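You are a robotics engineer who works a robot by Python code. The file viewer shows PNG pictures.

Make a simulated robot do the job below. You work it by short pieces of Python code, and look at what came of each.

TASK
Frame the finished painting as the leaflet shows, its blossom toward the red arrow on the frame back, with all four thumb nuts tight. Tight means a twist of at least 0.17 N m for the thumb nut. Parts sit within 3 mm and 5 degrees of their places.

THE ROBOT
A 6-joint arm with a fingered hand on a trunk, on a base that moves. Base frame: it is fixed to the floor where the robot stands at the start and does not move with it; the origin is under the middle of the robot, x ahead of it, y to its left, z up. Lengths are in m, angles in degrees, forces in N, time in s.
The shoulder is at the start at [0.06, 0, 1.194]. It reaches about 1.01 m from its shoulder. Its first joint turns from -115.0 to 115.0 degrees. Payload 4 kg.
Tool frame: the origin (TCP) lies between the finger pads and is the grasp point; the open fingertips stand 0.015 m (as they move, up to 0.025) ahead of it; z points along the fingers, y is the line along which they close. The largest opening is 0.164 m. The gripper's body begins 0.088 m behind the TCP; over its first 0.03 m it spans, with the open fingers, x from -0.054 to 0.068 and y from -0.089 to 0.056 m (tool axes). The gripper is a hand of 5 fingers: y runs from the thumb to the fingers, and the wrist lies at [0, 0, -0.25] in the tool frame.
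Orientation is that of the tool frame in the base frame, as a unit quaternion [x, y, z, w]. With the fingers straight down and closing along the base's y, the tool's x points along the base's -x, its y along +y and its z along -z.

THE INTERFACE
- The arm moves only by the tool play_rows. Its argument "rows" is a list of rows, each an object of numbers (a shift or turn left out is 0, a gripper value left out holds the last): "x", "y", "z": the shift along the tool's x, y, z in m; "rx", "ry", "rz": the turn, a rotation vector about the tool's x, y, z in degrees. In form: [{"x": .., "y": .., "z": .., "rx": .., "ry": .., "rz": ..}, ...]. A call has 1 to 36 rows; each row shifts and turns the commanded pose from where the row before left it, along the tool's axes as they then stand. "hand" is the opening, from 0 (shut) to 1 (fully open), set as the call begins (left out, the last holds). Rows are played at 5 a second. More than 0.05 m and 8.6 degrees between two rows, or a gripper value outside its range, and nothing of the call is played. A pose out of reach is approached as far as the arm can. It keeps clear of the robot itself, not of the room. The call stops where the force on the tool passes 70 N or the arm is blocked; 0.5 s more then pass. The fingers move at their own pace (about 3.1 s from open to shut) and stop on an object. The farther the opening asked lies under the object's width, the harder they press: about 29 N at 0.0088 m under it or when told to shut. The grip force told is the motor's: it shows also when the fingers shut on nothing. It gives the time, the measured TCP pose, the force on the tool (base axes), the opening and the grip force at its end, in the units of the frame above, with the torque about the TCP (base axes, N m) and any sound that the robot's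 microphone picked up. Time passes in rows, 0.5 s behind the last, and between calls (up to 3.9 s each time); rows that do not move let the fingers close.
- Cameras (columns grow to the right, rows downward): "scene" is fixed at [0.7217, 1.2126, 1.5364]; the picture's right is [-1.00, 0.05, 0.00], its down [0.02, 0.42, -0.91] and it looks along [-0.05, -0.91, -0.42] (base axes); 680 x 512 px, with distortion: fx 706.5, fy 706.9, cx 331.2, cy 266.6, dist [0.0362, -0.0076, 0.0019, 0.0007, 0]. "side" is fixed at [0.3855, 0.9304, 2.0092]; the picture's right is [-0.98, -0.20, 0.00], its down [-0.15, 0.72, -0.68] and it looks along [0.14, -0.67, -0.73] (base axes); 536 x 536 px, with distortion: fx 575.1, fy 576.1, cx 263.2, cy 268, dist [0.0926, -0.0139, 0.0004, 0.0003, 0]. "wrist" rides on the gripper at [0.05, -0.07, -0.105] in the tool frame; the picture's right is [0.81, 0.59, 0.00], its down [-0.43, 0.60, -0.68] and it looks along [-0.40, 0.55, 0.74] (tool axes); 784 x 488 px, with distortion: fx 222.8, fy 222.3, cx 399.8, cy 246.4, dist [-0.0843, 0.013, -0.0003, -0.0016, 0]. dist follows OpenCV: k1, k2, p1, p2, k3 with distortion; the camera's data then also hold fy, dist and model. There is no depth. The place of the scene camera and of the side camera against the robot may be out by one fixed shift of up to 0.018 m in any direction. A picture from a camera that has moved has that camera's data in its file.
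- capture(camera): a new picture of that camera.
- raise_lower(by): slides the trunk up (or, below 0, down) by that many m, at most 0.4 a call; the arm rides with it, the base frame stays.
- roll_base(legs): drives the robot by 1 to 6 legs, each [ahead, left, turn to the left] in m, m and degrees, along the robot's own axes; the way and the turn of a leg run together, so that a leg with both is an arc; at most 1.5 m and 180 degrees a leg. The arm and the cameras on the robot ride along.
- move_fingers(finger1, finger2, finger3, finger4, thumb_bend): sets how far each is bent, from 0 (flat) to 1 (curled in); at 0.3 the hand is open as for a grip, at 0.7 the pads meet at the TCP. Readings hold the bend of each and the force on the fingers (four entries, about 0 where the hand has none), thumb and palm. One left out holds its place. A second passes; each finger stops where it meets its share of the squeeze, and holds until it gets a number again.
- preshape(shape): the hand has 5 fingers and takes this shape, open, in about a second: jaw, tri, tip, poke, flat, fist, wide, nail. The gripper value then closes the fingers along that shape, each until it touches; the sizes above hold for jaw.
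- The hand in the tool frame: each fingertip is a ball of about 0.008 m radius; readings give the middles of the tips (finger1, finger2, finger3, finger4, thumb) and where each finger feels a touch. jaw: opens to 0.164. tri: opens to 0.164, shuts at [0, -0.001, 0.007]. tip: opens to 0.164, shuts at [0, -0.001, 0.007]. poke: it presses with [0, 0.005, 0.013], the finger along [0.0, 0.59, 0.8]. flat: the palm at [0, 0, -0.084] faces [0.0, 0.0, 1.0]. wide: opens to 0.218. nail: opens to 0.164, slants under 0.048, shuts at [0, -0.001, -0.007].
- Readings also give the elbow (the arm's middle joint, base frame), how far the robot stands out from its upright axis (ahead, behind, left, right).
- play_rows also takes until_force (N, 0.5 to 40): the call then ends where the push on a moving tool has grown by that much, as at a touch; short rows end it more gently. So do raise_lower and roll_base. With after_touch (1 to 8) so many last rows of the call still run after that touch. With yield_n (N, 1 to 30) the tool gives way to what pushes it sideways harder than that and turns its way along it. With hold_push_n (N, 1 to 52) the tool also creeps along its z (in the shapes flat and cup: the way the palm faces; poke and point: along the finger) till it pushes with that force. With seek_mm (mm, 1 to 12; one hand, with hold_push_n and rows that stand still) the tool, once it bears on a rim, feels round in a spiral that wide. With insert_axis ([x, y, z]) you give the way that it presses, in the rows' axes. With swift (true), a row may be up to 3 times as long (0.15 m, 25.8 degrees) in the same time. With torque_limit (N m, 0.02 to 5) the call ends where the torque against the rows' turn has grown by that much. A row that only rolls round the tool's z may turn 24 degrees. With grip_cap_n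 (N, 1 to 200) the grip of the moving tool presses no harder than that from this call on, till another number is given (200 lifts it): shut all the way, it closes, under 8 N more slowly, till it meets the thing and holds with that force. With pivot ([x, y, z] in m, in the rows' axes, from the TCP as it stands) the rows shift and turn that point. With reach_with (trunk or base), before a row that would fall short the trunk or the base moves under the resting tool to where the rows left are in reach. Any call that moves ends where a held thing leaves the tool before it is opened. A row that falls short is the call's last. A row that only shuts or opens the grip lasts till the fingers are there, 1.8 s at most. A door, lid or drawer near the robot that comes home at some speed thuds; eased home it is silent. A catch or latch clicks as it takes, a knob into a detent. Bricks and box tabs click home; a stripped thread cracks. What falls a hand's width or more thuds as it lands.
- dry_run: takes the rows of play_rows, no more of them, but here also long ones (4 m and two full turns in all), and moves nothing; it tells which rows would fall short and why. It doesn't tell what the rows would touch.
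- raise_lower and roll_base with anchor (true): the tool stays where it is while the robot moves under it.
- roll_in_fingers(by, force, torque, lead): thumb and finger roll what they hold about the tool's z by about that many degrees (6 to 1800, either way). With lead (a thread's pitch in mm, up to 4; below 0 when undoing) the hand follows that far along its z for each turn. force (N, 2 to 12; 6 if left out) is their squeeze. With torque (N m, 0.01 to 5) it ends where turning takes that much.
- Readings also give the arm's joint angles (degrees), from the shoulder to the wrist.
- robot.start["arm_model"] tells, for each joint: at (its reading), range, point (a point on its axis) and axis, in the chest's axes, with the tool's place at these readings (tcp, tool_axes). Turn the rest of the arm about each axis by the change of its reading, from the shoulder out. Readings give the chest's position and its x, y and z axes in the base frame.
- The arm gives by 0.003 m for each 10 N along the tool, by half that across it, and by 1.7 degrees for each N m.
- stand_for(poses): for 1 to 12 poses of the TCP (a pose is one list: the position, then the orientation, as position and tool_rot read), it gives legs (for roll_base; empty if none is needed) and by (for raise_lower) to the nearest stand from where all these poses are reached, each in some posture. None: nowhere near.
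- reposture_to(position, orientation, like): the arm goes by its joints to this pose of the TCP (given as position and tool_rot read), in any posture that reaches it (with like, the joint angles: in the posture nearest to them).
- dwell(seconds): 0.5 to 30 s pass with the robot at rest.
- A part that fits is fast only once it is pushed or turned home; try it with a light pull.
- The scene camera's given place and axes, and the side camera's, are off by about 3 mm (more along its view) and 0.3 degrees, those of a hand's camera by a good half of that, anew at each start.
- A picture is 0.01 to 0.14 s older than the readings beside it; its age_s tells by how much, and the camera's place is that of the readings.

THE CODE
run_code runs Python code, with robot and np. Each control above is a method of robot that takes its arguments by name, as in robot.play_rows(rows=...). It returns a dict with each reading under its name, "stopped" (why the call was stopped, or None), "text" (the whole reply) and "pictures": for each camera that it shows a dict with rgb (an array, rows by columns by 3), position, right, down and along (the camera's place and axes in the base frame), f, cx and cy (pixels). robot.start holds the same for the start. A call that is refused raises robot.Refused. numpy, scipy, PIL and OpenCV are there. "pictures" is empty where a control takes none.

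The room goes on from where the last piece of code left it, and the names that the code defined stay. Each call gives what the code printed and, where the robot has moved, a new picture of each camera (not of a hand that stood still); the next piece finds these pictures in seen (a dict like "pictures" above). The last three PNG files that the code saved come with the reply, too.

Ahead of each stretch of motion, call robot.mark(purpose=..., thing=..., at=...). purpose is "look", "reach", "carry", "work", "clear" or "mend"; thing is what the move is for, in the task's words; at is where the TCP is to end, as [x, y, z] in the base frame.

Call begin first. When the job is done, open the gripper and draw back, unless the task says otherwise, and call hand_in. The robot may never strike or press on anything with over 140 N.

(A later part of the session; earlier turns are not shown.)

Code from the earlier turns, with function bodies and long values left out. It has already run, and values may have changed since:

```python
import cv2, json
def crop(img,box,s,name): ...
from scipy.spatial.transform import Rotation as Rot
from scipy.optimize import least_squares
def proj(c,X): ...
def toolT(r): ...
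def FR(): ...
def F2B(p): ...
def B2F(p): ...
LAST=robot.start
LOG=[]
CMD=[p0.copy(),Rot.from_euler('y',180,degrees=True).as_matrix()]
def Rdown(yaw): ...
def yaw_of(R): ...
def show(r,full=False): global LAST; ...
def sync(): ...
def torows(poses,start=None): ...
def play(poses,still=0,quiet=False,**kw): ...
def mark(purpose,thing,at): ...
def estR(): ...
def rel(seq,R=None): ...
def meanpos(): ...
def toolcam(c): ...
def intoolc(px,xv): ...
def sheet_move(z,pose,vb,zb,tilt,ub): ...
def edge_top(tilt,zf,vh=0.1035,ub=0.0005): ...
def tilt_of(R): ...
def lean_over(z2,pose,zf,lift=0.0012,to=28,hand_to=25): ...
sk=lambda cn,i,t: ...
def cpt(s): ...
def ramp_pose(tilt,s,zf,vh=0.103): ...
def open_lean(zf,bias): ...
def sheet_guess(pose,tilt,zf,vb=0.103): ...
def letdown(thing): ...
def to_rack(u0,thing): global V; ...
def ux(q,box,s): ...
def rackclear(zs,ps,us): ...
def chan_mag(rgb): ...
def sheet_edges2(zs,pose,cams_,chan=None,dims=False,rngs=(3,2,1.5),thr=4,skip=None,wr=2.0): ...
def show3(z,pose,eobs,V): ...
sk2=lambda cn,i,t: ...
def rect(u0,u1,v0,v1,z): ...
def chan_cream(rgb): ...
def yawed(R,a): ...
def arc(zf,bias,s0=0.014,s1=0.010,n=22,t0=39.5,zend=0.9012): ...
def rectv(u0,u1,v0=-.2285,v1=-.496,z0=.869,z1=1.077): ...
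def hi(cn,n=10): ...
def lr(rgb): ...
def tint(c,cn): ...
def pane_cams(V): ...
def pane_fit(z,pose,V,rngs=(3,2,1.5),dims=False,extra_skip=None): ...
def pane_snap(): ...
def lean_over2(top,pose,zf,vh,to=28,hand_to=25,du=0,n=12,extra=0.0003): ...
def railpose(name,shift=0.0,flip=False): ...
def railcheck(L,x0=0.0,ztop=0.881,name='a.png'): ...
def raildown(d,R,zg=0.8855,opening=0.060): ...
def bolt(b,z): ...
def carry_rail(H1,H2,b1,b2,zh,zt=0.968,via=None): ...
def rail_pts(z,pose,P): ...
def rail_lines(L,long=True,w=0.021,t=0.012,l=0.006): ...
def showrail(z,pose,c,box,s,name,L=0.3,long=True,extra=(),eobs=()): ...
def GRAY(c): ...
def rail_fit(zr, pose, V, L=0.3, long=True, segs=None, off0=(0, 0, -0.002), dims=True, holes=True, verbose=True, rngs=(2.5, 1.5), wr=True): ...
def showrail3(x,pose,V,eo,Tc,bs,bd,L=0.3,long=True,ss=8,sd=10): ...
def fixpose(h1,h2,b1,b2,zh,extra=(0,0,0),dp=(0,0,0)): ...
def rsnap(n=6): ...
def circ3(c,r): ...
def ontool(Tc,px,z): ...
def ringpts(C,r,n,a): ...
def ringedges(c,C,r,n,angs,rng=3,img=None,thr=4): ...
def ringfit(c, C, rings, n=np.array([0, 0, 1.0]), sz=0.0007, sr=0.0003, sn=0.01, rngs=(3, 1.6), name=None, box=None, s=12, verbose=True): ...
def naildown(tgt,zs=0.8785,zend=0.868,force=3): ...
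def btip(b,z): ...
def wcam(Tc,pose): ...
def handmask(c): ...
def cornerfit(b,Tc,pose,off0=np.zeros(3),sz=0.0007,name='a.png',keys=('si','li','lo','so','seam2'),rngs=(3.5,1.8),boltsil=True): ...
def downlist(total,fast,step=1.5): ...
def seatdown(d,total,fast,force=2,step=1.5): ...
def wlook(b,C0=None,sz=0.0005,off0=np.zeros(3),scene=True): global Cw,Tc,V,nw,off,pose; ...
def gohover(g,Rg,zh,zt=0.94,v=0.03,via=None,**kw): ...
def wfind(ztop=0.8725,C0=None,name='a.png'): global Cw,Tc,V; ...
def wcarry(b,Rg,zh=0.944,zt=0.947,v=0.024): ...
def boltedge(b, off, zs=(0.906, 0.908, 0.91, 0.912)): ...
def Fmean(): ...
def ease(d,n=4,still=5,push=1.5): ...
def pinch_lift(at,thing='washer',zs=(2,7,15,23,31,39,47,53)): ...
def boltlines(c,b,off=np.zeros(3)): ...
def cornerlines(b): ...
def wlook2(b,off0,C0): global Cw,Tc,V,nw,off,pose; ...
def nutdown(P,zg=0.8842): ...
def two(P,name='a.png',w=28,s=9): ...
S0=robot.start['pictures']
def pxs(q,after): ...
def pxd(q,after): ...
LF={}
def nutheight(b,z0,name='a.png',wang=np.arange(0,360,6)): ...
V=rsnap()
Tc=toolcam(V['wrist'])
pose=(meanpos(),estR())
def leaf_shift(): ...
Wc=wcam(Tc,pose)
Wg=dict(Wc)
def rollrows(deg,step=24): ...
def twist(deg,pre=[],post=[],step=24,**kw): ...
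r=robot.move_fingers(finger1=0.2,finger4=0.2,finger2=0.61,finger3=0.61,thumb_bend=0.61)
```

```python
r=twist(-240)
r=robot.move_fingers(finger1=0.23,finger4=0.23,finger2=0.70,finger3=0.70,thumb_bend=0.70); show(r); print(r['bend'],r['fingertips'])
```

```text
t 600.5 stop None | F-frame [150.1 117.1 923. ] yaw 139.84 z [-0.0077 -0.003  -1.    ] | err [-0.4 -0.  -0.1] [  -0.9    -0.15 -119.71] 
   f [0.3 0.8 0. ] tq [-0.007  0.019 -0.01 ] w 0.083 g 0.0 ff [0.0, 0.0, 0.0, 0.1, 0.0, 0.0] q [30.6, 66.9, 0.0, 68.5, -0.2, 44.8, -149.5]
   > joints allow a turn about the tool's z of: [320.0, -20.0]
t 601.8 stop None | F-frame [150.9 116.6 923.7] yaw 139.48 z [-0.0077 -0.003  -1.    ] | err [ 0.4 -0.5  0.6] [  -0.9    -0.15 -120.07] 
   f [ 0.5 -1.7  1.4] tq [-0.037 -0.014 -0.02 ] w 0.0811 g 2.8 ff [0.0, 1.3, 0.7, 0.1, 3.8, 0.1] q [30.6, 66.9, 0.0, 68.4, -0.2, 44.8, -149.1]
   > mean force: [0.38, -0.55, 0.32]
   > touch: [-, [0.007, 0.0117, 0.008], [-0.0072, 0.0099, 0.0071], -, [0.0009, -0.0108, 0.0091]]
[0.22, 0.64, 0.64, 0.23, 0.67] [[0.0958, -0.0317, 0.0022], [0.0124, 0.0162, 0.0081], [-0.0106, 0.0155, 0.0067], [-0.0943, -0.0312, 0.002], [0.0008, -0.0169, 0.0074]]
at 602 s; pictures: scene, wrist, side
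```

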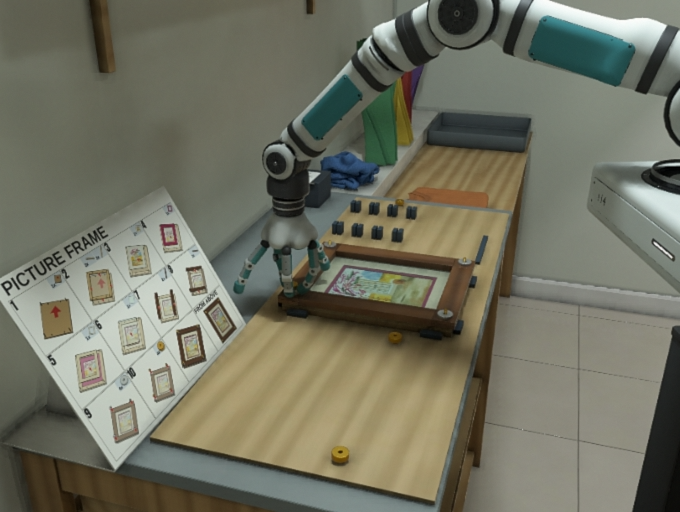

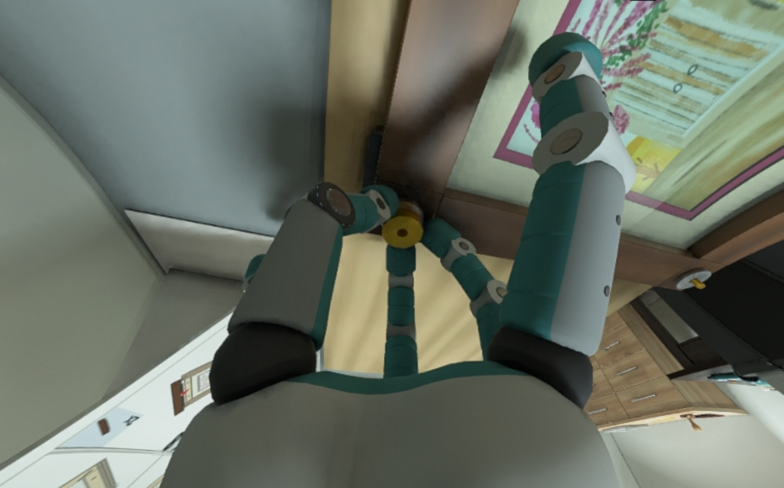

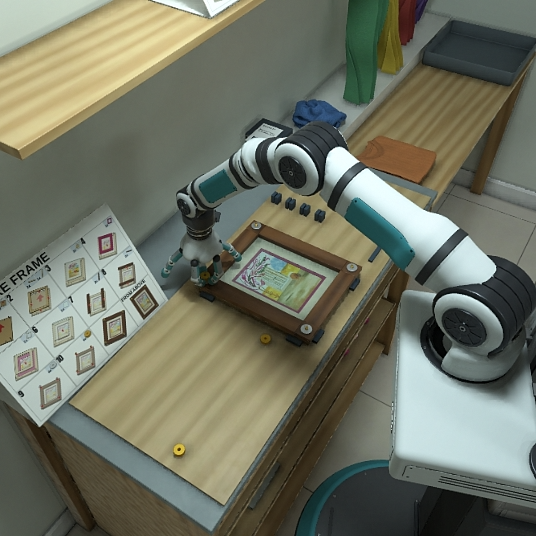

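```python
r=twist(300,torque_limit=0.1); print(r['bend'],r['fingertips'])
V=rsnap(); Tc=toolcam(V['wrist']); pose=(meanpos(),estR())
P,ax=nutheight('c',0.9215); leaf_shift()
```

```text
t 605.1 stop None | F-frame [153.1 118.4 924.2] yaw -160.37 z [ 0.  0. -1.] | err [2.2 1.8 0.5] [ 0.39 -0.31 60.15] 
   f [7.7 3.2 1.4] tq [ 0.024 -0.034  0.06 ] w 0.0815 g 6.7 ff [0.0, 1.5, 2.2, 0.0, 10.3, 0.0] q [30.5, 66.7, 0.0, 68.8, 0.1, 44.4, 150.5]
   > touch: [-, [0.0068, 0.0131, 0.0099], [-0.0087, 0.0107, 0.009], -, [0.0015, -0.0083, 0.0086]]
   > joints allow a turn about the tool's z of: [20.0, -320.0]
[0.22, 0.62, 0.63, 0.23, 0.7] [[0.0958, -0.0317, 0.0022], [0.0123, 0.0172, 0.0085], [-0.0116, 0.0164, 0.0088], [-0.0943, -0.0312, 0.002], [-0.0002, -0.0142, 0.0093]]
frame offset F [ 1.66 -2.3  -0.  ] {'si': (14, np.float64(0.38)), 'li': (9, np.float64(-0.04)), 'so': (16, np.float64(1.03)), 'seam2': (2, np.float64(0.07))}
nut top by size [151.99 117.84 921.71] by axis [151.92 117.86 921.63] axis [151.76 117.3 ] TCP [153.14 118.97 924.3 ]
leaflet shift u,v mm [-1.5 29.6] turn -1.34 res 0.1
at 605 s; pictures: scene, wrist, side, a.png
```

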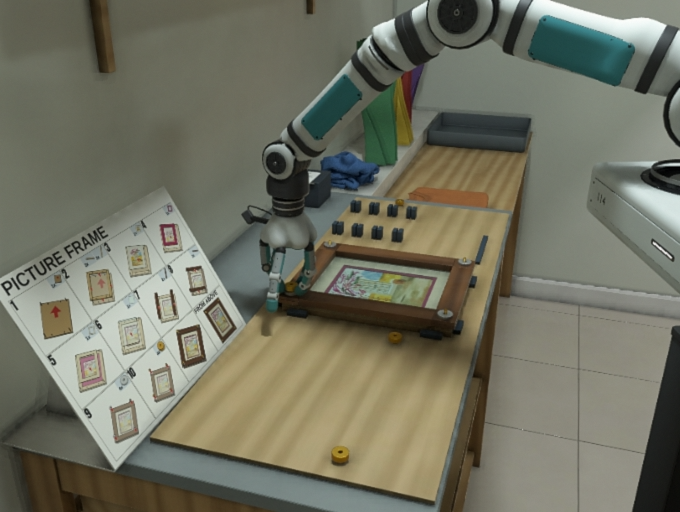

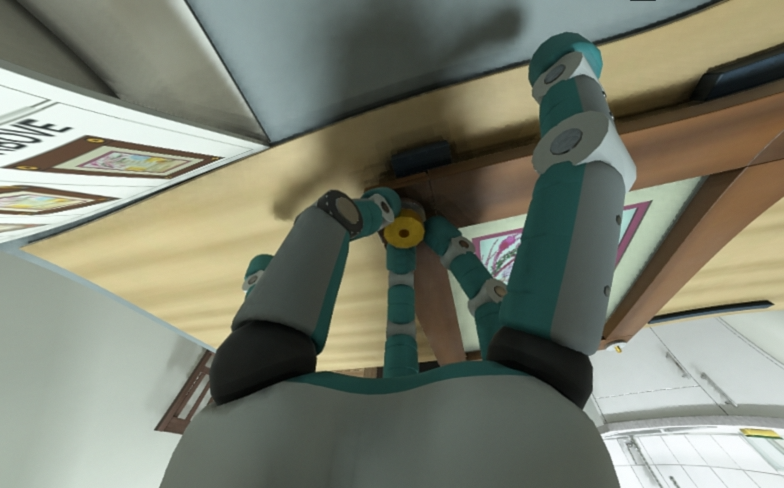

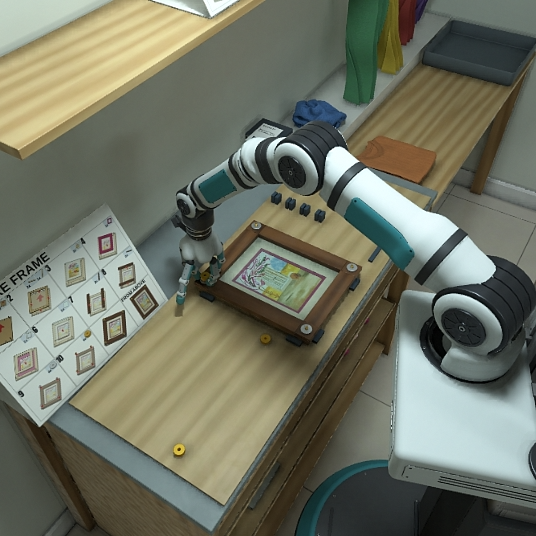

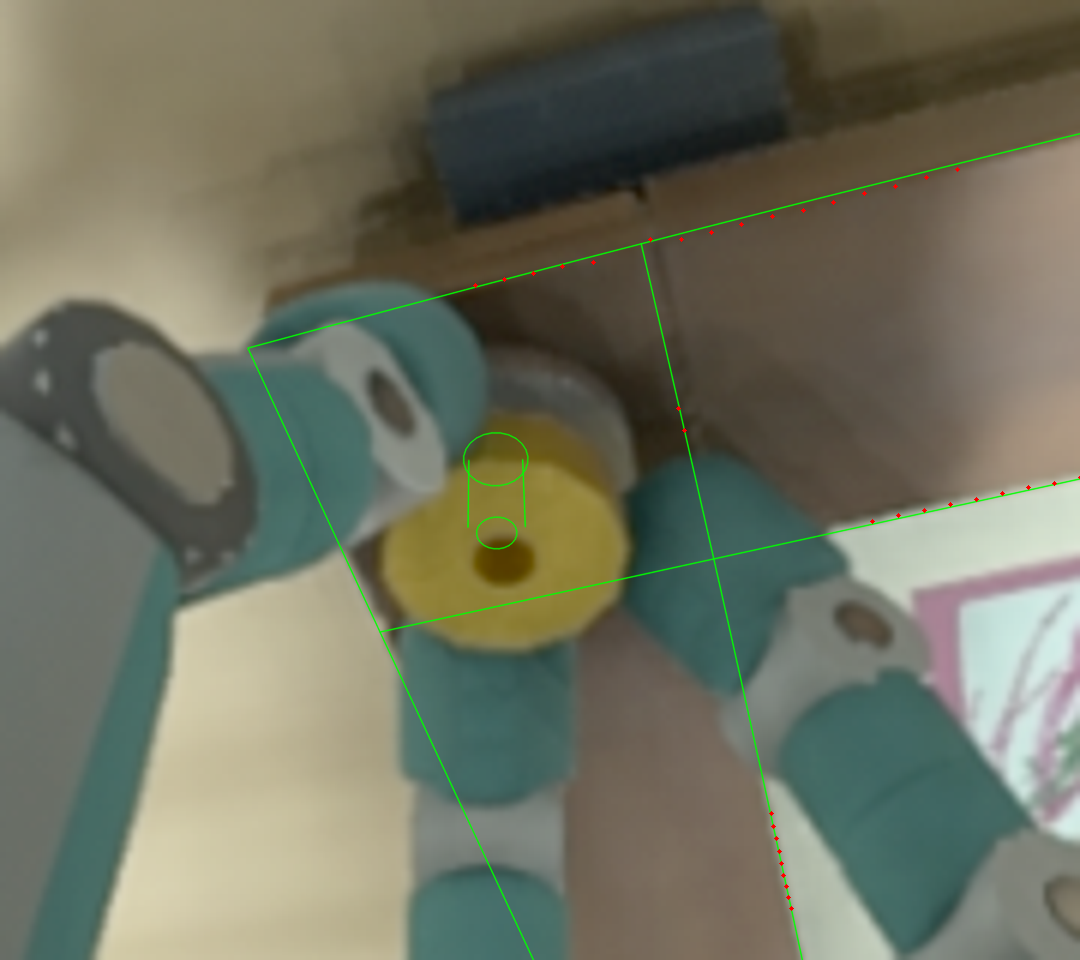

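```python
print([ (l['clock'],l['shape']) for l in LOG if 496<l['clock']<502])
r=robot.move_fingers(finger1=0.22,finger4=0.22,finger2=0.61,finger3=0.61,thumb_bend=0.61); show(r)
r=twist(-290,pre=[])
def nutturn(deg=180,cap=9,tl=0.1,step=24):
    return twist(deg,pre=[{}],step=step,hand=0.012/0.164,grip_cap_n=cap,torque_limit=tl)
def nutback(deg=180,lead=0.0005):
    return twist(-(deg-6),pre=[{},{'z':lead,'rz':-6}],hand=0.033/0.164)
r=nutturn(); print(r['shape'],r['bend'])
```

```text
[(497.6, 'fingers'), (499.1, 'nail'), (500.6, 'nail'), (501.5, 'tip')]
t 606.3 stop None | F-frame [151.2 117.4 923.5] yaw -160.37 z [-0.0036  0.0017 -1.    ] | err [ 0.3  0.8 -0.2] [ 0.58 -0.17 60.15] 
   f [ 0.6  0.1 -0.4] tq [ 0.004 -0.009 -0.02 ] w 0.0813 g 0.1 ff [0.1, 0.1, 0.0, 0.0, 0.0, 0.0] q [30.6, 66.8, 0.0, 68.7, 0.0, 44.6, 150.6]
   > mean force: [1.77, 0.09, 0.49]
t 609.5 stop None | F-frame [151.7 117.2 923.3] yaw 129.52 z [-0.0042 -0.0047 -1.    ] | err [ 0.5 -0.2 -0.2] [ -0.59  -0.08 -70.11] 
   f [0.7 0.5 0.1] tq [ 0.007 -0.019  0.02 ] w 0.0813 g 0.1 ff [0.1, 0.1, 0.0, 0.0, 0.0, 0.2] q [30.5, 66.9, 0.0, 68.6, -0.5, 44.6, -138.9]
   > joints allow a turn about the tool's z of: [310.0, -30.0]
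t 612.7 stop None | F-frame [151.8 118.6 925. ] yaw -50.35 z [-0.0037  0.0025 -1.    ] | err [0.1 1.4 1.7] [  -0.71   -0.21 -179.87] 
   f [1.2 0.3 1. ] tq [-0.027 -0.042  0.03 ] w 0.0199 g 6.8 ff [0.0, 2.0, 2.8, 0.0, 3.7, 0.0] q [30.6, 66.9, 0.0, 68.5, 0.1, 44.7, 40.5]
   > touch: [-, [0.0063, 0.0089, 0.006], [-0.0068, 0.0099, 0.005], -, [-0.0014, -0.0123, 0.0048]]
   > joints allow a turn about the tool's z of: [130.0, -210.0]
tip [0.27, 0.67, 0.67, 0.27, 0.65]
at 613 s; pictures: scene, wrist, side
```

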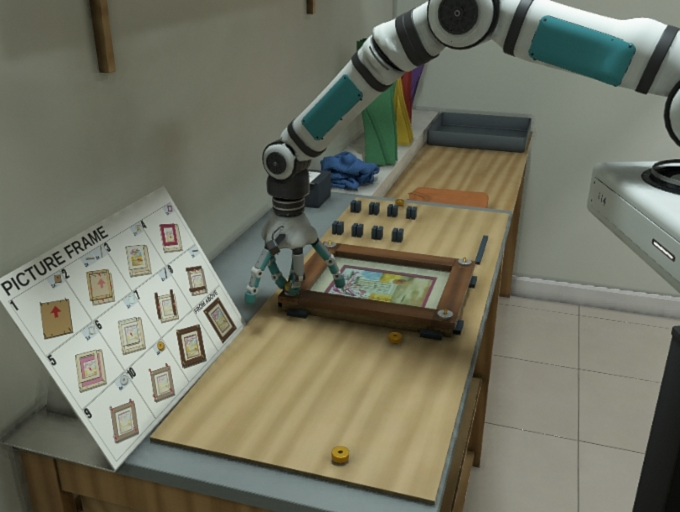

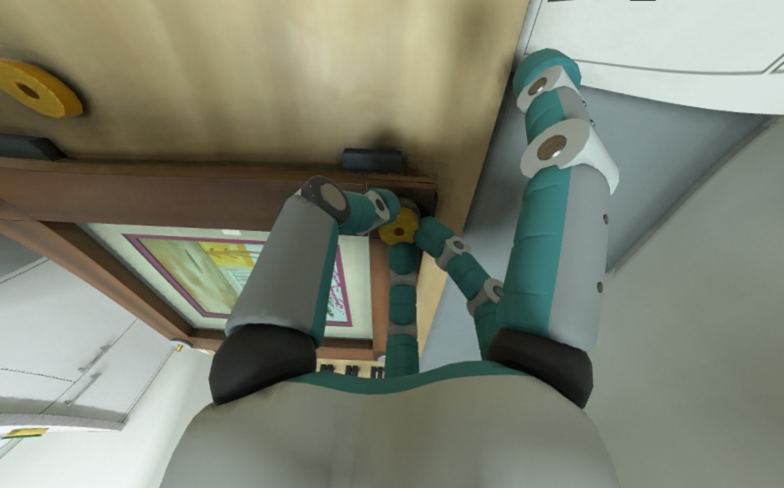

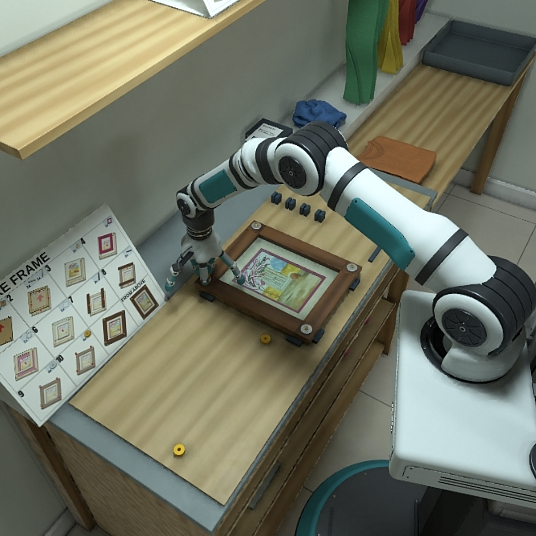

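```python
r=nutback(lead=0.002)
V=rsnap(); Tc=toolcam(V['wrist']); pose=(meanpos(),estR())
P,ax=nutheight('c',0.921)
r=nutturn(); print(r['bend'],r['fingertips'])
```

```text
t 616.1 stop None | F-frame [151.4 117.  921.6] yaw 129.65 z [-0.0076 -0.0068 -0.9999] | err [-0.5 -1.6 -3.4] [  1.02   0.39 180.  ] 
   f [-0.2 -0.1  1.3] tq [ 0.004 -0.009  0.03 ] w 0.0329 g 0.1 ff [0.0, 0.0, 0.1, 0.1, 0.0, 0.0] q [30.5, 67.1, 0.0, 68.5, -0.4, 44.7, -139.1]
   > joints allow a turn about the tool's z of: [310.0, -30.0]
frame offset F [-0.04 -2.4  -0.  ] {'si': (3, np.float64(0.19)), 'li': (19, np.float64(0.01)), 'so': (14, np.float64(0.13))}
nut top by size [150.28 115.5  921.61] by axis [150.14 117.21 919.48] axis [150.06 117.2 ] TCP [151.11 117.34 921.98]
t 618.6 stop stopped in row 6: the torque grew by the amount asked; the commanded pose is now the measured one | F-frame [148.8 118.7 924.6] yaw 45.93 z [-0.0067 -0.0027 -1.    ] | err [-2.6  1.7  3. ] [ -0.41  -0.44 -83.72] 
   f [ 0.7 -0.7  0.5] tq [0.002 0.022 0.02 ] w 0.0188 g 9.0 ff [0.0, 3.3, 3.6, 0.1, 5.2, 0.0] q [30.5, 66.9, 0.0, 68.6, -0.3, 44.9, -55.6]
   > touch: [-, [0.007, 0.0091, 0.0043], [-0.0088, 0.0086, 0.0045], -, [0.0002, -0.0102, 0.0055]]
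   > joints allow a turn about the tool's z of: [220.0, -110.0]
   > stopped in row 6: the torque grew by the amount asked; the commanded pose is now the measured one
[0.27, 0.68, 0.67, 0.26, 0.66] [[0.0892, -0.0292, 0.0048], [0.0092, 0.0119, 0.0052], [-0.0113, 0.011, 0.0047], [-0.0902, -0.0287, 0.0051], [-0.0006, -0.0128, 0.0055]]
at 619 s; pictures: scene, wrist, side, a.png
```

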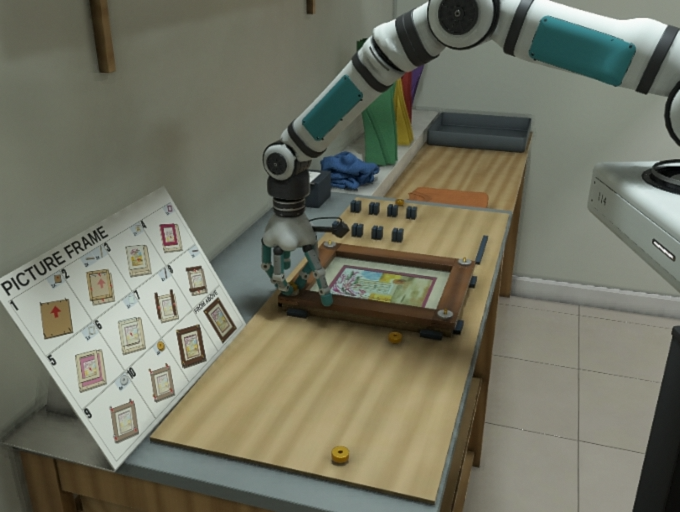

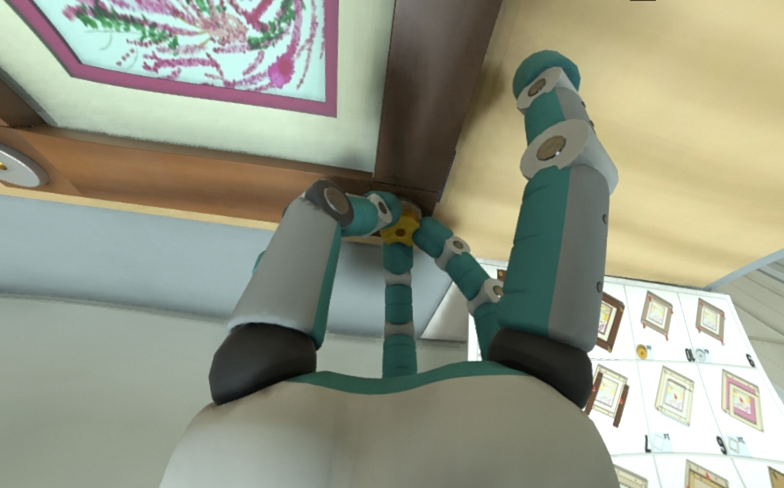

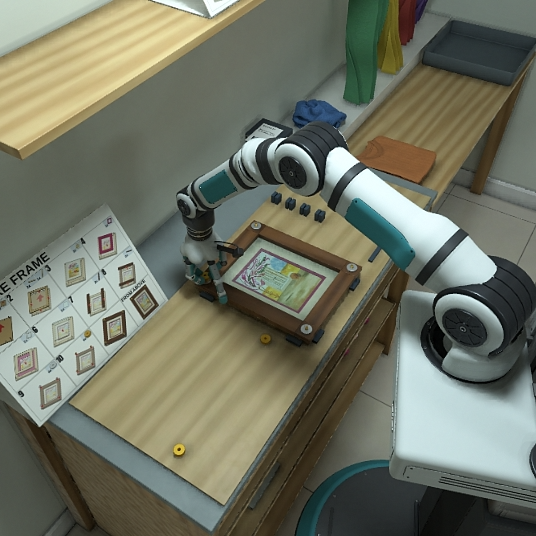

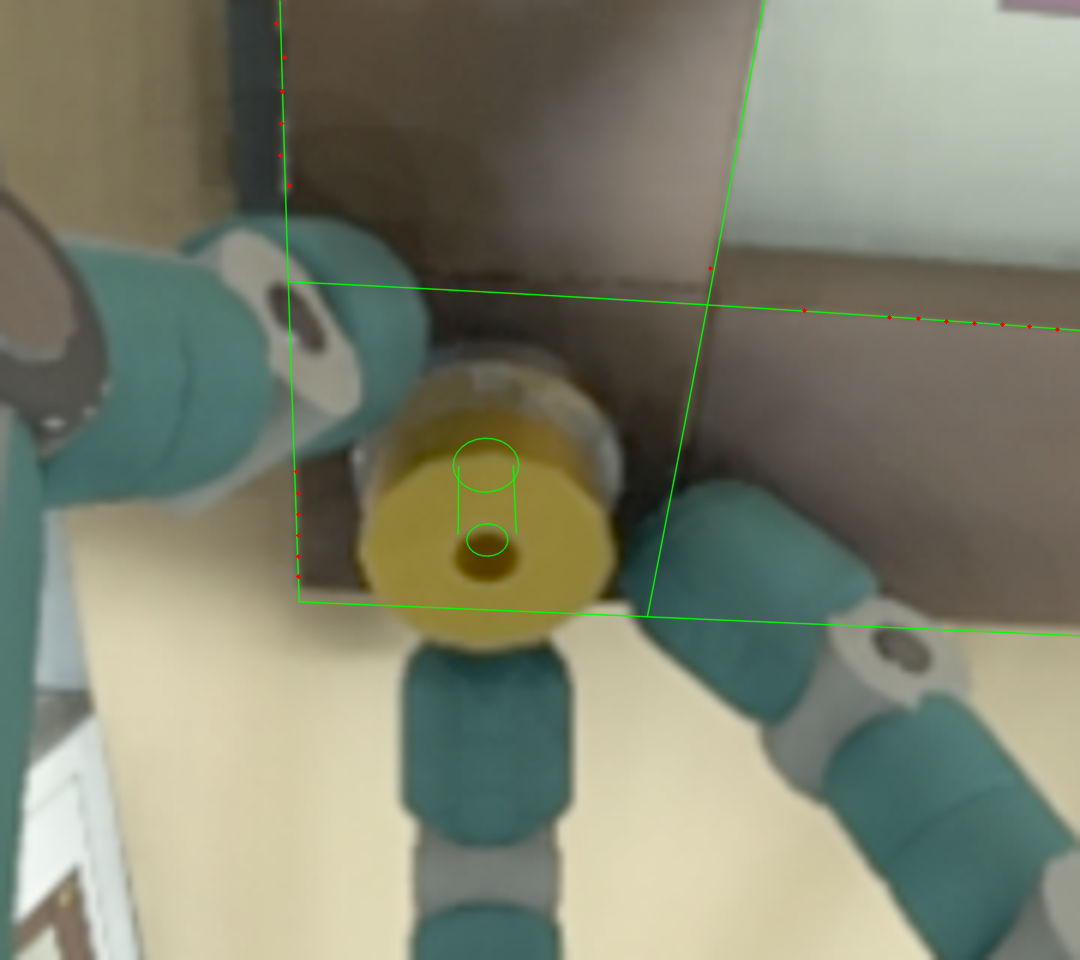

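```python
sync()
tgt=F2B([0.1506,0.1169,0.9210]); Rg=Rdown(130)
def rewind(tgt,Rg,ccw,opening=0.033):
    # open, then one row with the small shift and tilt correction, then pure rolls
    R1=Rg@Rot.from_euler('z',np.radians(ccw-5)).as_matrix()
    rows=[{}]+torows([(tgt,R1)])+rollrows(-(ccw-5))
    r=robot.play_rows(rows=rows,hand=opening/0.164); CMD[0],CMD[1]=tgt.copy(),Rg.copy(); show(r); return r
r=rewind(tgt,Rg,130-yaw_of(CMD[1]))
V=rsnap(10); Tc=toolcam(V['wrist']); pose=(meanpos(),estR())
P,ax=nutheight('c',0.9205,name='b.png'); two(btip('c',0.917),w=20,s=13)
```

```text
t 622.7 stop None | F-frame [151.7 115.  919. ] yaw 130.58 z [-0.0027  0.0007 -1.    ] | err [ 1.1 -1.9 -2. ] [0.04 0.16 0.58] 
   f [-0.5  1.1  2.7] tq [-0.057  0.01   0.02 ] w 0.0324 g 0.2 ff [0.0, 0.0, 0.1, 0.0, 2.9, 0.0] q [30.8, 67.5, 0.0, 68.2, 0.0, 44.4, -140.5]
   > touch: [-, -, -, -, [0.003, -0.0247, 0.0151]]
   > joints allow a turn about the tool's z of: [310.0, -30.0]
frame offset F [ 0.09 -2.5  -0.  ] {'si': (6, np.float64(0.2)), 'li': (18, np.float64(-0.02)), 'so': (12, np.float64(0.17))}
nut top by size [150.32 115.67 921.12] by axis [150.19 117.1  919.44] axis [150.19 117.1 ] TCP [151.41 114.95 919.34]
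at 623 s; pictures: scene, wrist, side, b.png, a.png
```

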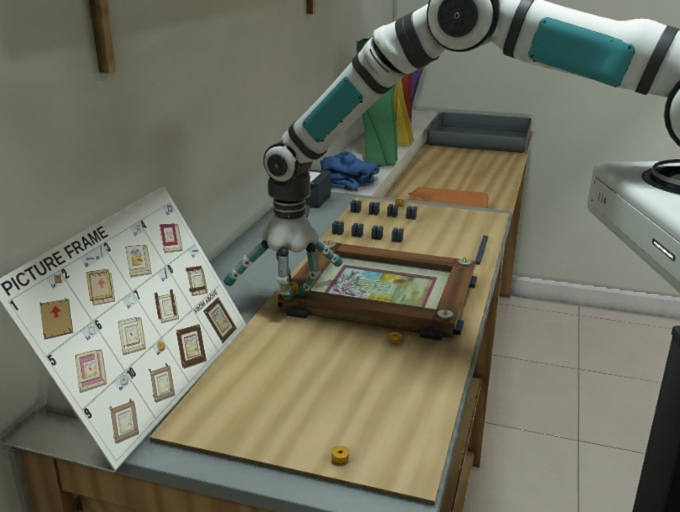

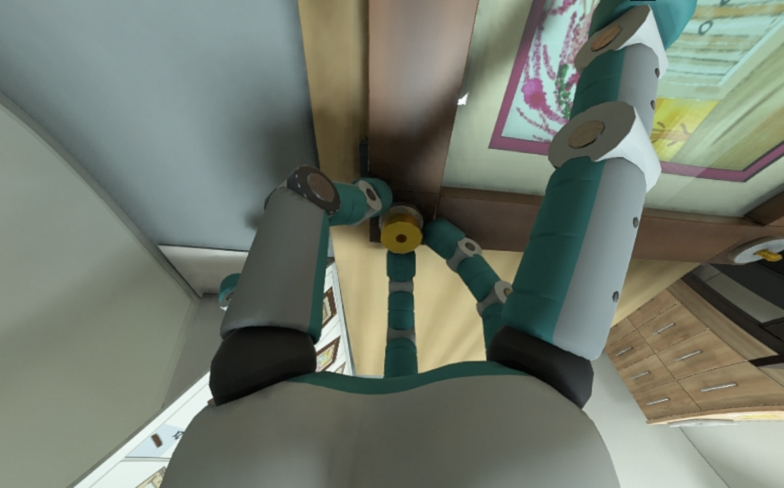

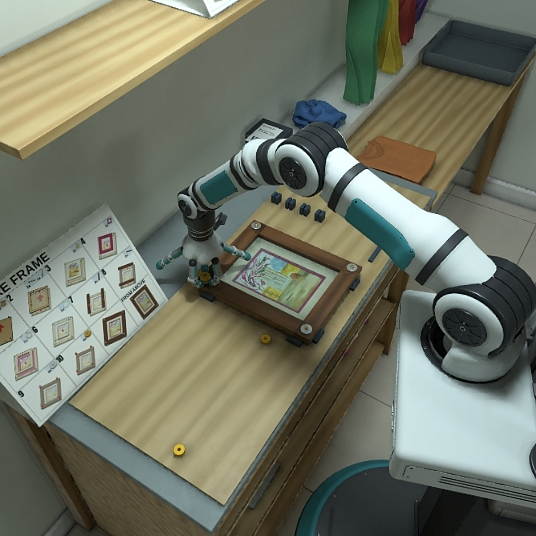

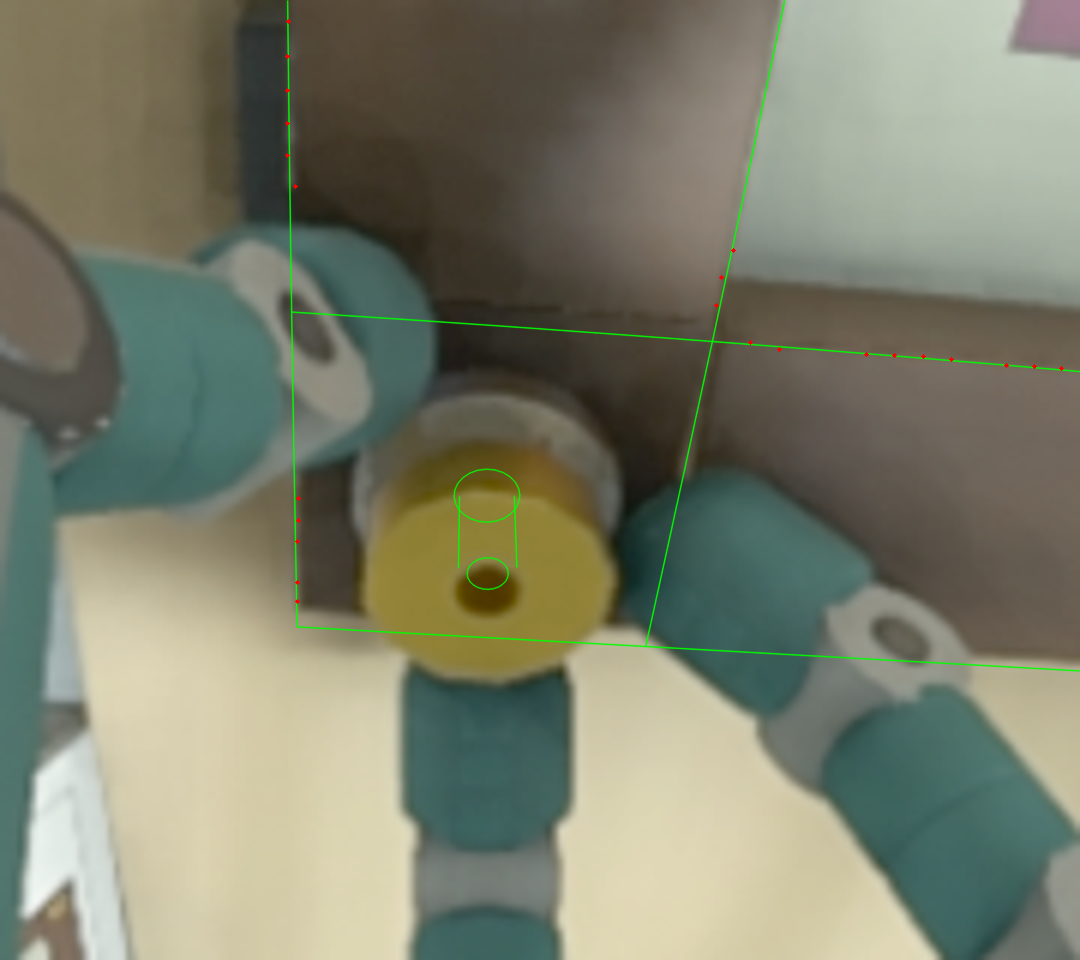

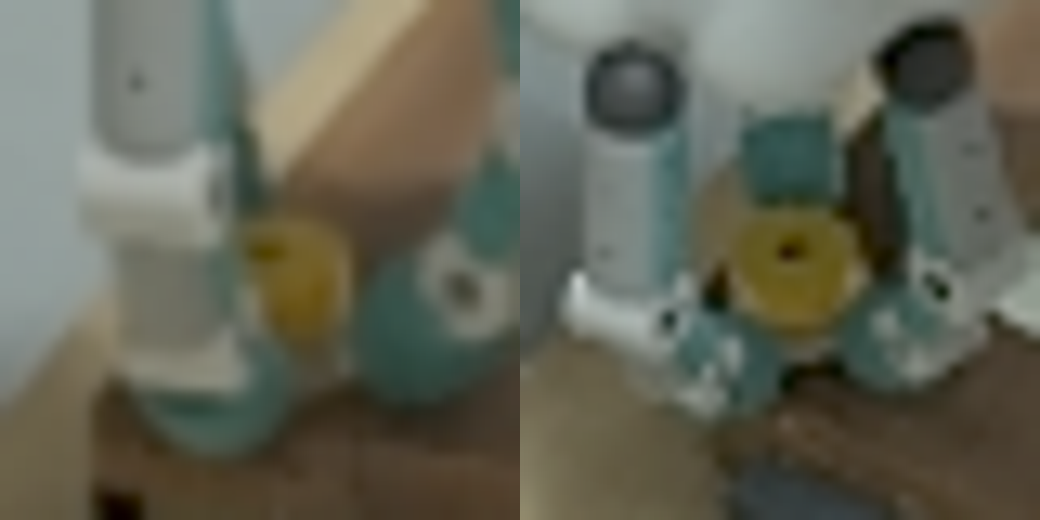

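```python
CMD[0]=meanpos()
r=play(rel([(-0.5,0.9,1.6),(-1.1,1.8,2.9)]))
r=robot.play_rows(rows=[{},{}],hand=0.012/0.164,grip_cap_n=12); show(r); print(r['fingertips'])
```

```text
t 623.6 stop None | F-frame [149.5 116.9 921.6] yaw 130.35 z [-0.0034 -0.002  -1.    ] | err [-0.8  0.1 -0.6] [-0.12  0.2   0.35] 
   f [-0.2 -0.1 -0.6] tq [ 0.004 -0.009 -0.02 ] w 0.0337 g 0.1 ff [0.0, 0.0, 0.0, 0.1, 0.1, 0.0] q [30.7, 67.0, 0.0, 68.6, 0.0, 44.4, -140.2]
   > joints allow a turn about the tool's z of: [310.0, -30.0]
t 625.5 stop None | F-frame [150.7 116.7 924.5] yaw 130.35 z [-0.0017 -0.001  -1.    ] | err [ 0.4 -0.1  2.3] [-0.06  0.1   0.35] 
   f [ 0.9 -0.3  1. ] tq [0.037 0.1   0.01 ] w 0.0185 g 12.1 ff [0.0, 5.2, 5.3, 0.0, 7.8, 0.0] q [30.6, 66.9, 0.0, 68.6, 0.0, 44.5, -140.1]
   > mean force: [0.03, -0.01, 3.2]
   > touch: [-, [0.0083, 0.0087, 0.0045], [-0.0068, 0.0087, 0.0051], -, [0.0, -0.0109, 0.0052]]
   > joints allow a turn about the tool's z of: [310.0, -30.0]
[[0.0969, -0.0318, 0.0018], [0.0096, 0.011, 0.0043], [-0.0088, 0.011, 0.0053], [-0.0944, -0.0313, 0.0024], [0.0007, -0.014, 0.0051]]
at 626 s; pictures: scene, wrist, side
```

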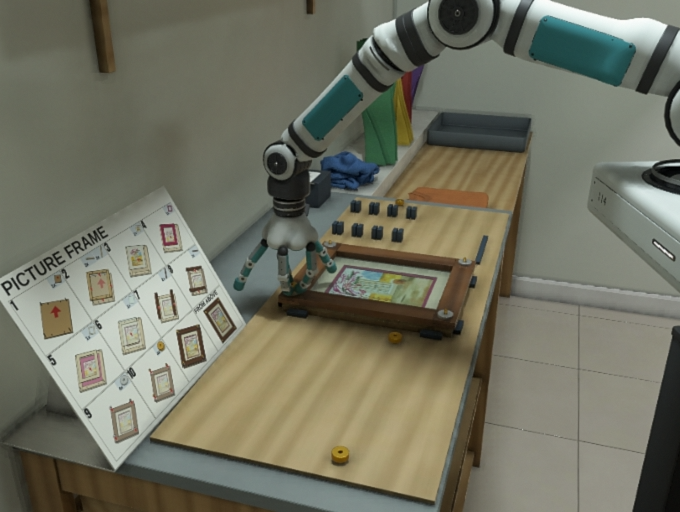

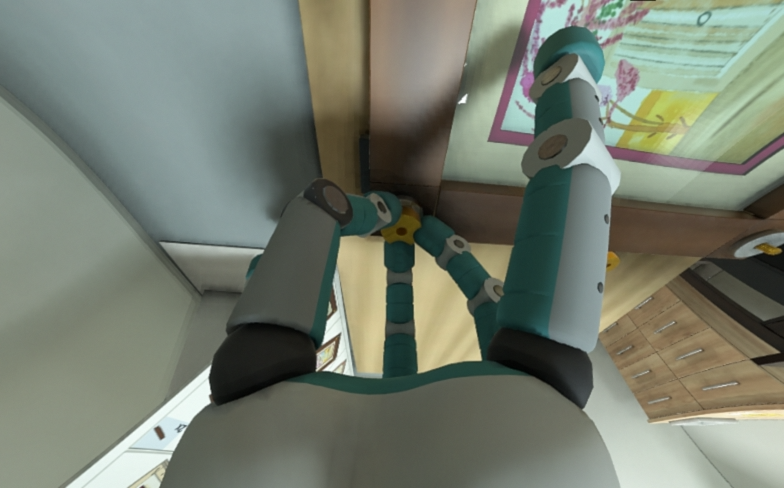

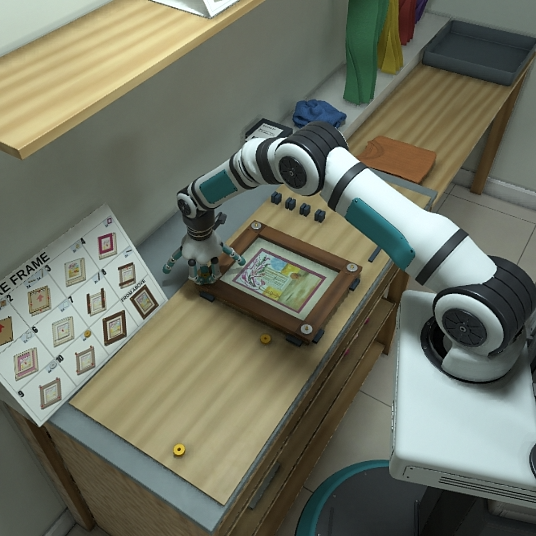

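```python
V=rsnap(10); Tc=toolcam(V['wrist']); pose=(meanpos(),estR())
crop((255*(V['wrist']['rgb']/255.)**0.6).astype(np.uint8),(350,175,460,285),9,'b.png'); two(btip('c',0.917),w=20,s=13)
print(B2F(pose[0])); print(LAST['text'])
for l in LOG[-16:]: print(l['clock'],np.round(B2F(toolT(l)[0])*1000,1),l['chest position'],l['width'],l['bend'],l['joint angles'])
```

```text
[0.1513 0.117  0.9245]
clock: 625.5
position: [0.7326, -0.0294, 0.9245]
tool_rot: [-0.17, 0.985, 0.0, -0.001]
ft_force: [0.7, -0.6, 1.0]
mean force: [0.03, -0.01, 3.2]
ft_torque: [0.07, 0.08, 0.01]
width: 0.0185
gripper_force: 12.1
shape: tip
bend: [0.2, 0.68, 0.68, 0.22, 0.65]
finger forces: [0.0, 5.2, 5.3, 0.0, 7.8, 0.0]
fingertips: [[0.0969, -0.0318, 0.0018], [0.0096, 0.011, 0.0043], [-0.0088, 0.011, 0.0053], [-0.0944, -0.0313, 0.0024], [0.0007, -0.014, 0.0051]]
touch: [-, [0.0083, 0.0087, 0.0045], [-0.0068, 0.0087, 0.0051], -, [0.0, -0.0109, 0.0052]]
joint angles: [30.6, 66.9, 0.0, 68.6, 0.0, 44.5, -140.1]
elbow: [0.4641, 0.1312, 1.4358]
joints allow a turn about the tool's z of: [310.0, -30.0]
trunk travel left (down, up): [-0.862, 0.128]
robot x, y, heading: [0.1117, 0.2999, -0.1]
stands out: [0.732, 0.338, 0.308, 0.444]
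chest position: [0.1145, 0.3027, 1.3338]
chest axes: [[1.0, -0.0008, -0.0016], [0.0008, 1.0, 0.0004], [0.0016, -0.0004, 1.0]]
554.4 [150.1 117.2 926.3] [0.1139, 0.3019, 1.333] 0.031 [0.0, 0.62, 0.63, 0.0, 0.62] [30.6, 66.3, 0.0, 69.4, 0.1, 44.2, -4.7]
556.3 [149.5 119.3 926.8] [0.1139, 0.3019, 1.333] 0.0317 [0.0, 0.62, 0.62, 0.0, 0.62] [30.4, 66.1, 0.0, 69.6, -0.2, 44.2, -89.3]
556.9 [150.8 116.8 925.3] [0.1139, 0.3018, 1.333] 0.0317 [0.0, 0.62, 0.62, 0.0, 0.62] [30.6, 66.4, 0.0, 69.2, -0.2, 44.3, -89.3]
596.8 [150.6 117.  923.2] [0.1139, 0.3019, 1.333] 0.0266 [0.27, 0.65, 0.64, 0.27, 0.63] [30.6, 67.0, 0.0, 68.3, -0.2, 45.0, 90.7]
597.8 [150.5 117.1 923.1] [0.1139, 0.3019, 1.333] 0.0826 [0.2, 0.61, 0.62, 0.2, 0.61] [30.6, 67.0, 0.0, 68.3, -0.2, 45.0, 90.7]
600.5 [150.1 117.1 923. ] [0.1139, 0.3019, 1.333] 0.083 [0.2, 0.61, 0.61, 0.2, 0.61] [30.6, 66.9, 0.0, 68.5, -0.2, 44.8, -149.5]
601.8 [150.9 116.6 923.7] [0.1139, 0.3016, 1.3331] 0.0811 [0.22, 0.64, 0.64, 0.23, 0.67] [30.6, 66.9, 0.0, 68.4, -0.2, 44.8, -149.1]
605.1 [153.1 118.4 924.2] [0.1161, 0.3031, 1.3332] 0.0815 [0.22, 0.62, 0.63, 0.23, 0.7] [30.5, 66.7, 0.0, 68.8, 0.1, 44.4, 150.5]
606.3 [151.2 117.4 923.5] [0.1149, 0.3026, 1.3337] 0.0813 [0.21, 0.6, 0.6, 0.21, 0.62] [30.6, 66.8, 0.0, 68.7, 0.0, 44.6, 150.6]
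609.5 [151.7 117.2 923.3] [0.115, 0.3026, 1.3337] 0.0813 [0.21, 0.61, 0.61, 0.21, 0.61] [30.5, 66.9, 0.0, 68.6, -0.5, 44.6, -138.9]
612.7 [151.8 118.6 925. ] [0.115, 0.3027, 1.3337] 0.0199 [0.27, 0.67, 0.67, 0.27, 0.65] [30.6, 66.9, 0.0, 68.5, 0.1, 44.7, 40.5]
616.1 [151.4 117.  921.6] [0.115, 0.3026, 1.3337] 0.0329 [0.0, 0.62, 0.62, 0.0, 0.62] [30.5, 67.1, 0.0, 68.5, -0.4, 44.7, -139.1]
618.6 [148.8 118.7 924.6] [0.1144, 0.3027, 1.3337] 0.0188 [0.27, 0.68, 0.67, 0.26, 0.66] [30.5, 66.9, 0.0, 68.6, -0.3, 44.9, -55.6]
622.7 [151.7 115.  919. ] [0.1144, 0.3026, 1.3337] 0.0324 [0.0, 0.63, 0.62, 0.0, 0.62] [30.8, 67.5, 0.0, 68.2, 0.0, 44.4, -140.5]
623.6 [149.5 116.9 921.6] [0.115, 0.3026, 1.3337] 0.0337 [0.0, 0.62, 0.62, 0.0, 0.62] [30.7, 67.0, 0.0, 68.6, 0.0, 44.4, -140.2]
625.5 [150.7 116.7 924.5] [0.1145, 0.3027, 1.3338] 0.0185 [0.2, 0.68, 0.68, 0.22, 0.65] [30.6, 66.9, 0.0, 68.6, 0.0, 44.5, -140.1]
at 626 s; pictures: b.png, a.png
```

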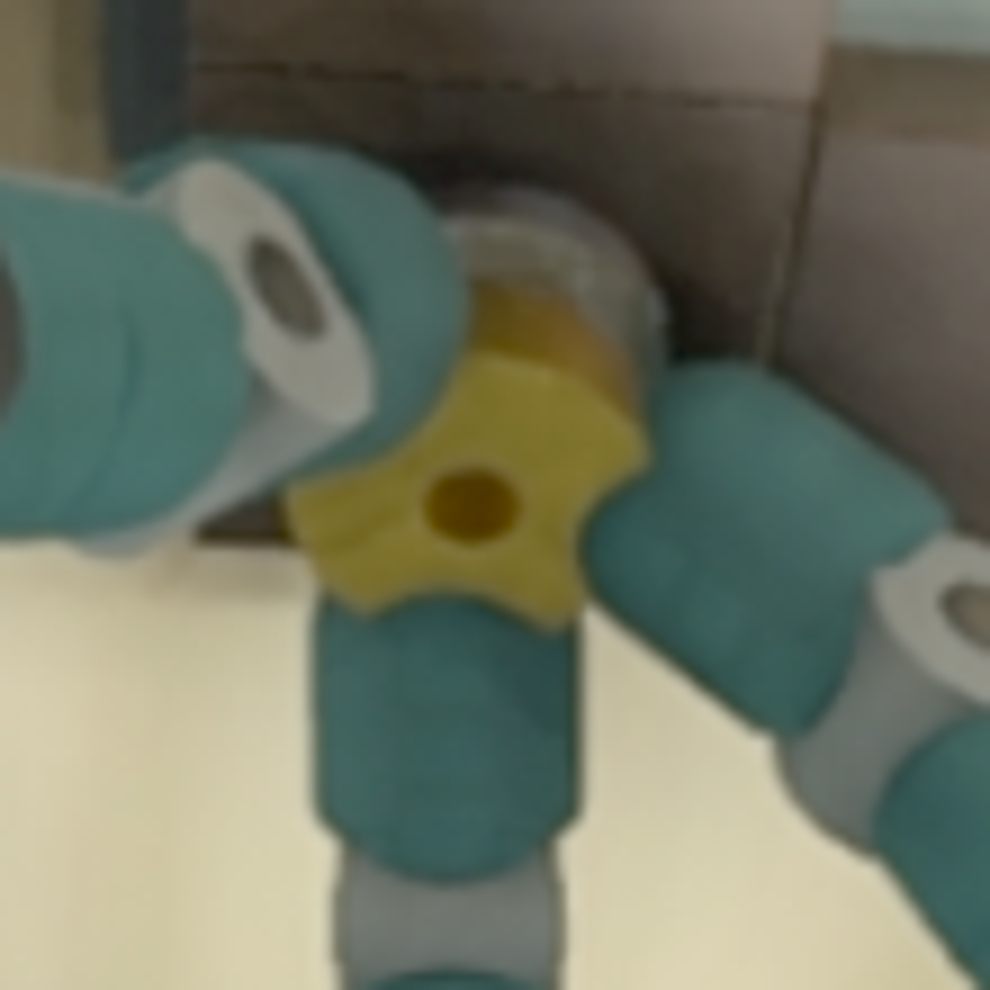

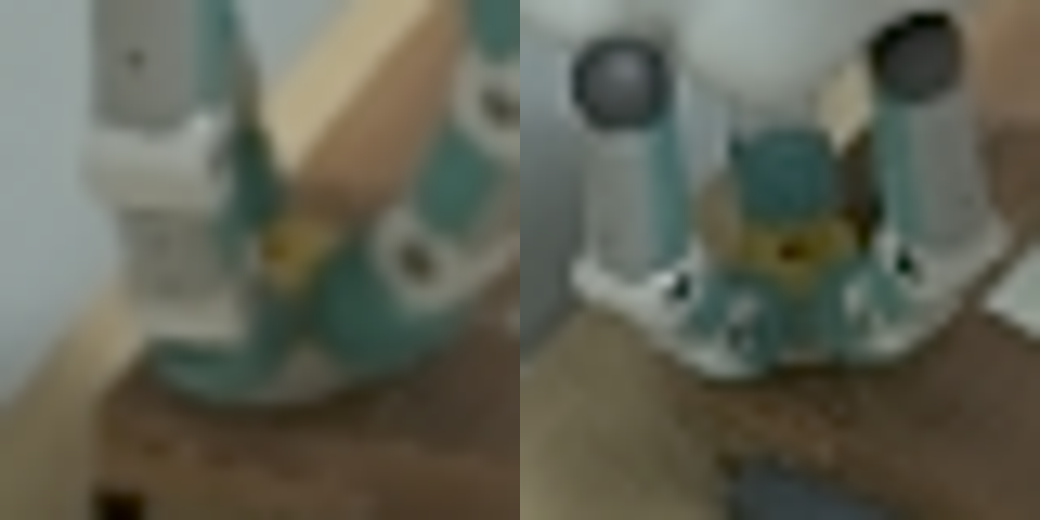

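```python
r=twist(176,step=10,torque_limit=0.12)
print(r['fingertips'])
```

```text
t 630.7 stop stopped in row 17: the torque grew by the amount asked; the commanded pose is now the measured one | F-frame [149.1 113.1 924.5] yaw -16.51 z [ 0.0016 -0.0042 -1.    ] | err [-1.6 -3.6  0. ] [  -0.08   -0.45 -146.86] 
   f [-0.5 -3.3 -0.4] tq [-0.021 -0.029  0.02 ] w 0.0176 g 12.1 ff [0.0, 6.0, 3.6, 0.1, 7.7, 0.0] q [30.8, 66.7, 0.0, 69.1, -0.3, 44.1, 6.7]
   > touch: [-, [0.0068, 0.0113, 0.006], [-0.0051, 0.0061, 0.0038], -, [0.0009, -0.0107, 0.0048]]
   > joints allow a turn about the tool's z of: [160.0, -180.0]
   > stopped in row 17: the torque grew by the amount asked; the commanded pose is now the measured one
[[0.0892, -0.0285, 0.005], [0.0075, 0.0128, 0.0066], [-0.0082, 0.0058, 0.0034], [-0.0891, -0.0289, 0.0052], [0.001, -0.0125, 0.0041]]
at 631 s; pictures: scene, wrist, side
```

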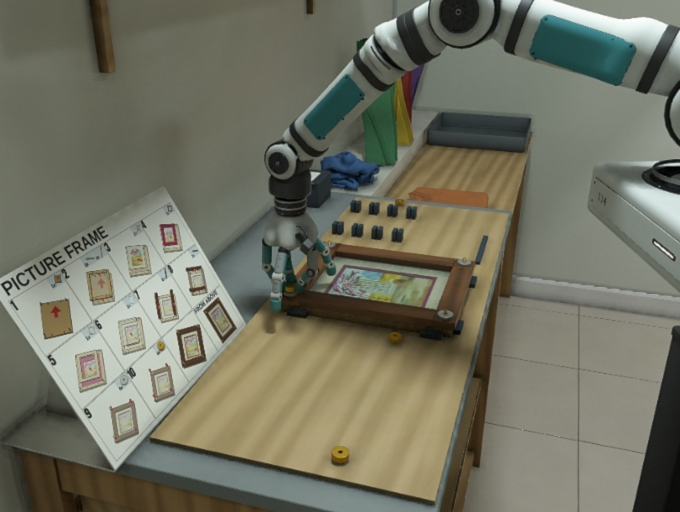

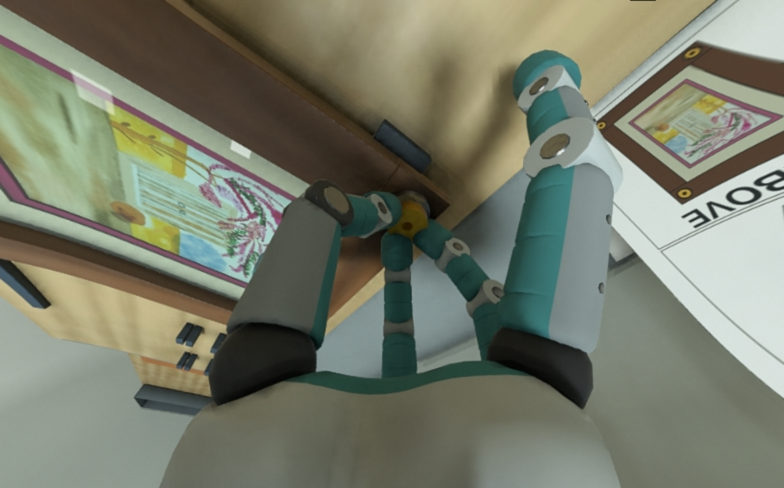

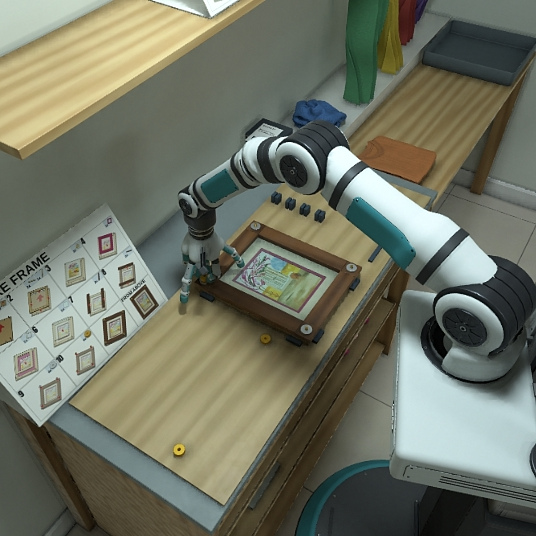

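```python
V=rsnap(10); Tc=toolcam(V['wrist']); pose=(meanpos(),estR())
crop((255*(V['wrist']['rgb']/255.)**0.6).astype(np.uint8),(350,175,460,285),9,'b.png'); two(btip('c',0.917),w=20,s=13)
print(B2F(pose[0])); off=cornerfit('c',Tc,pose,off0=FR()@[0.0,-0.002,0],sz=0.00003,name='c.png')
```

```text
[0.1497 0.114  0.9242]
frame offset F [-0.41  0.48 -0.  ] {'li': (7, np.float64(0.34)), 'lo': (22, np.float64(0.15)), 'so': (4, np.float64(-0.02))}
at 632 s; pictures: b.png, a.png, c.png
```

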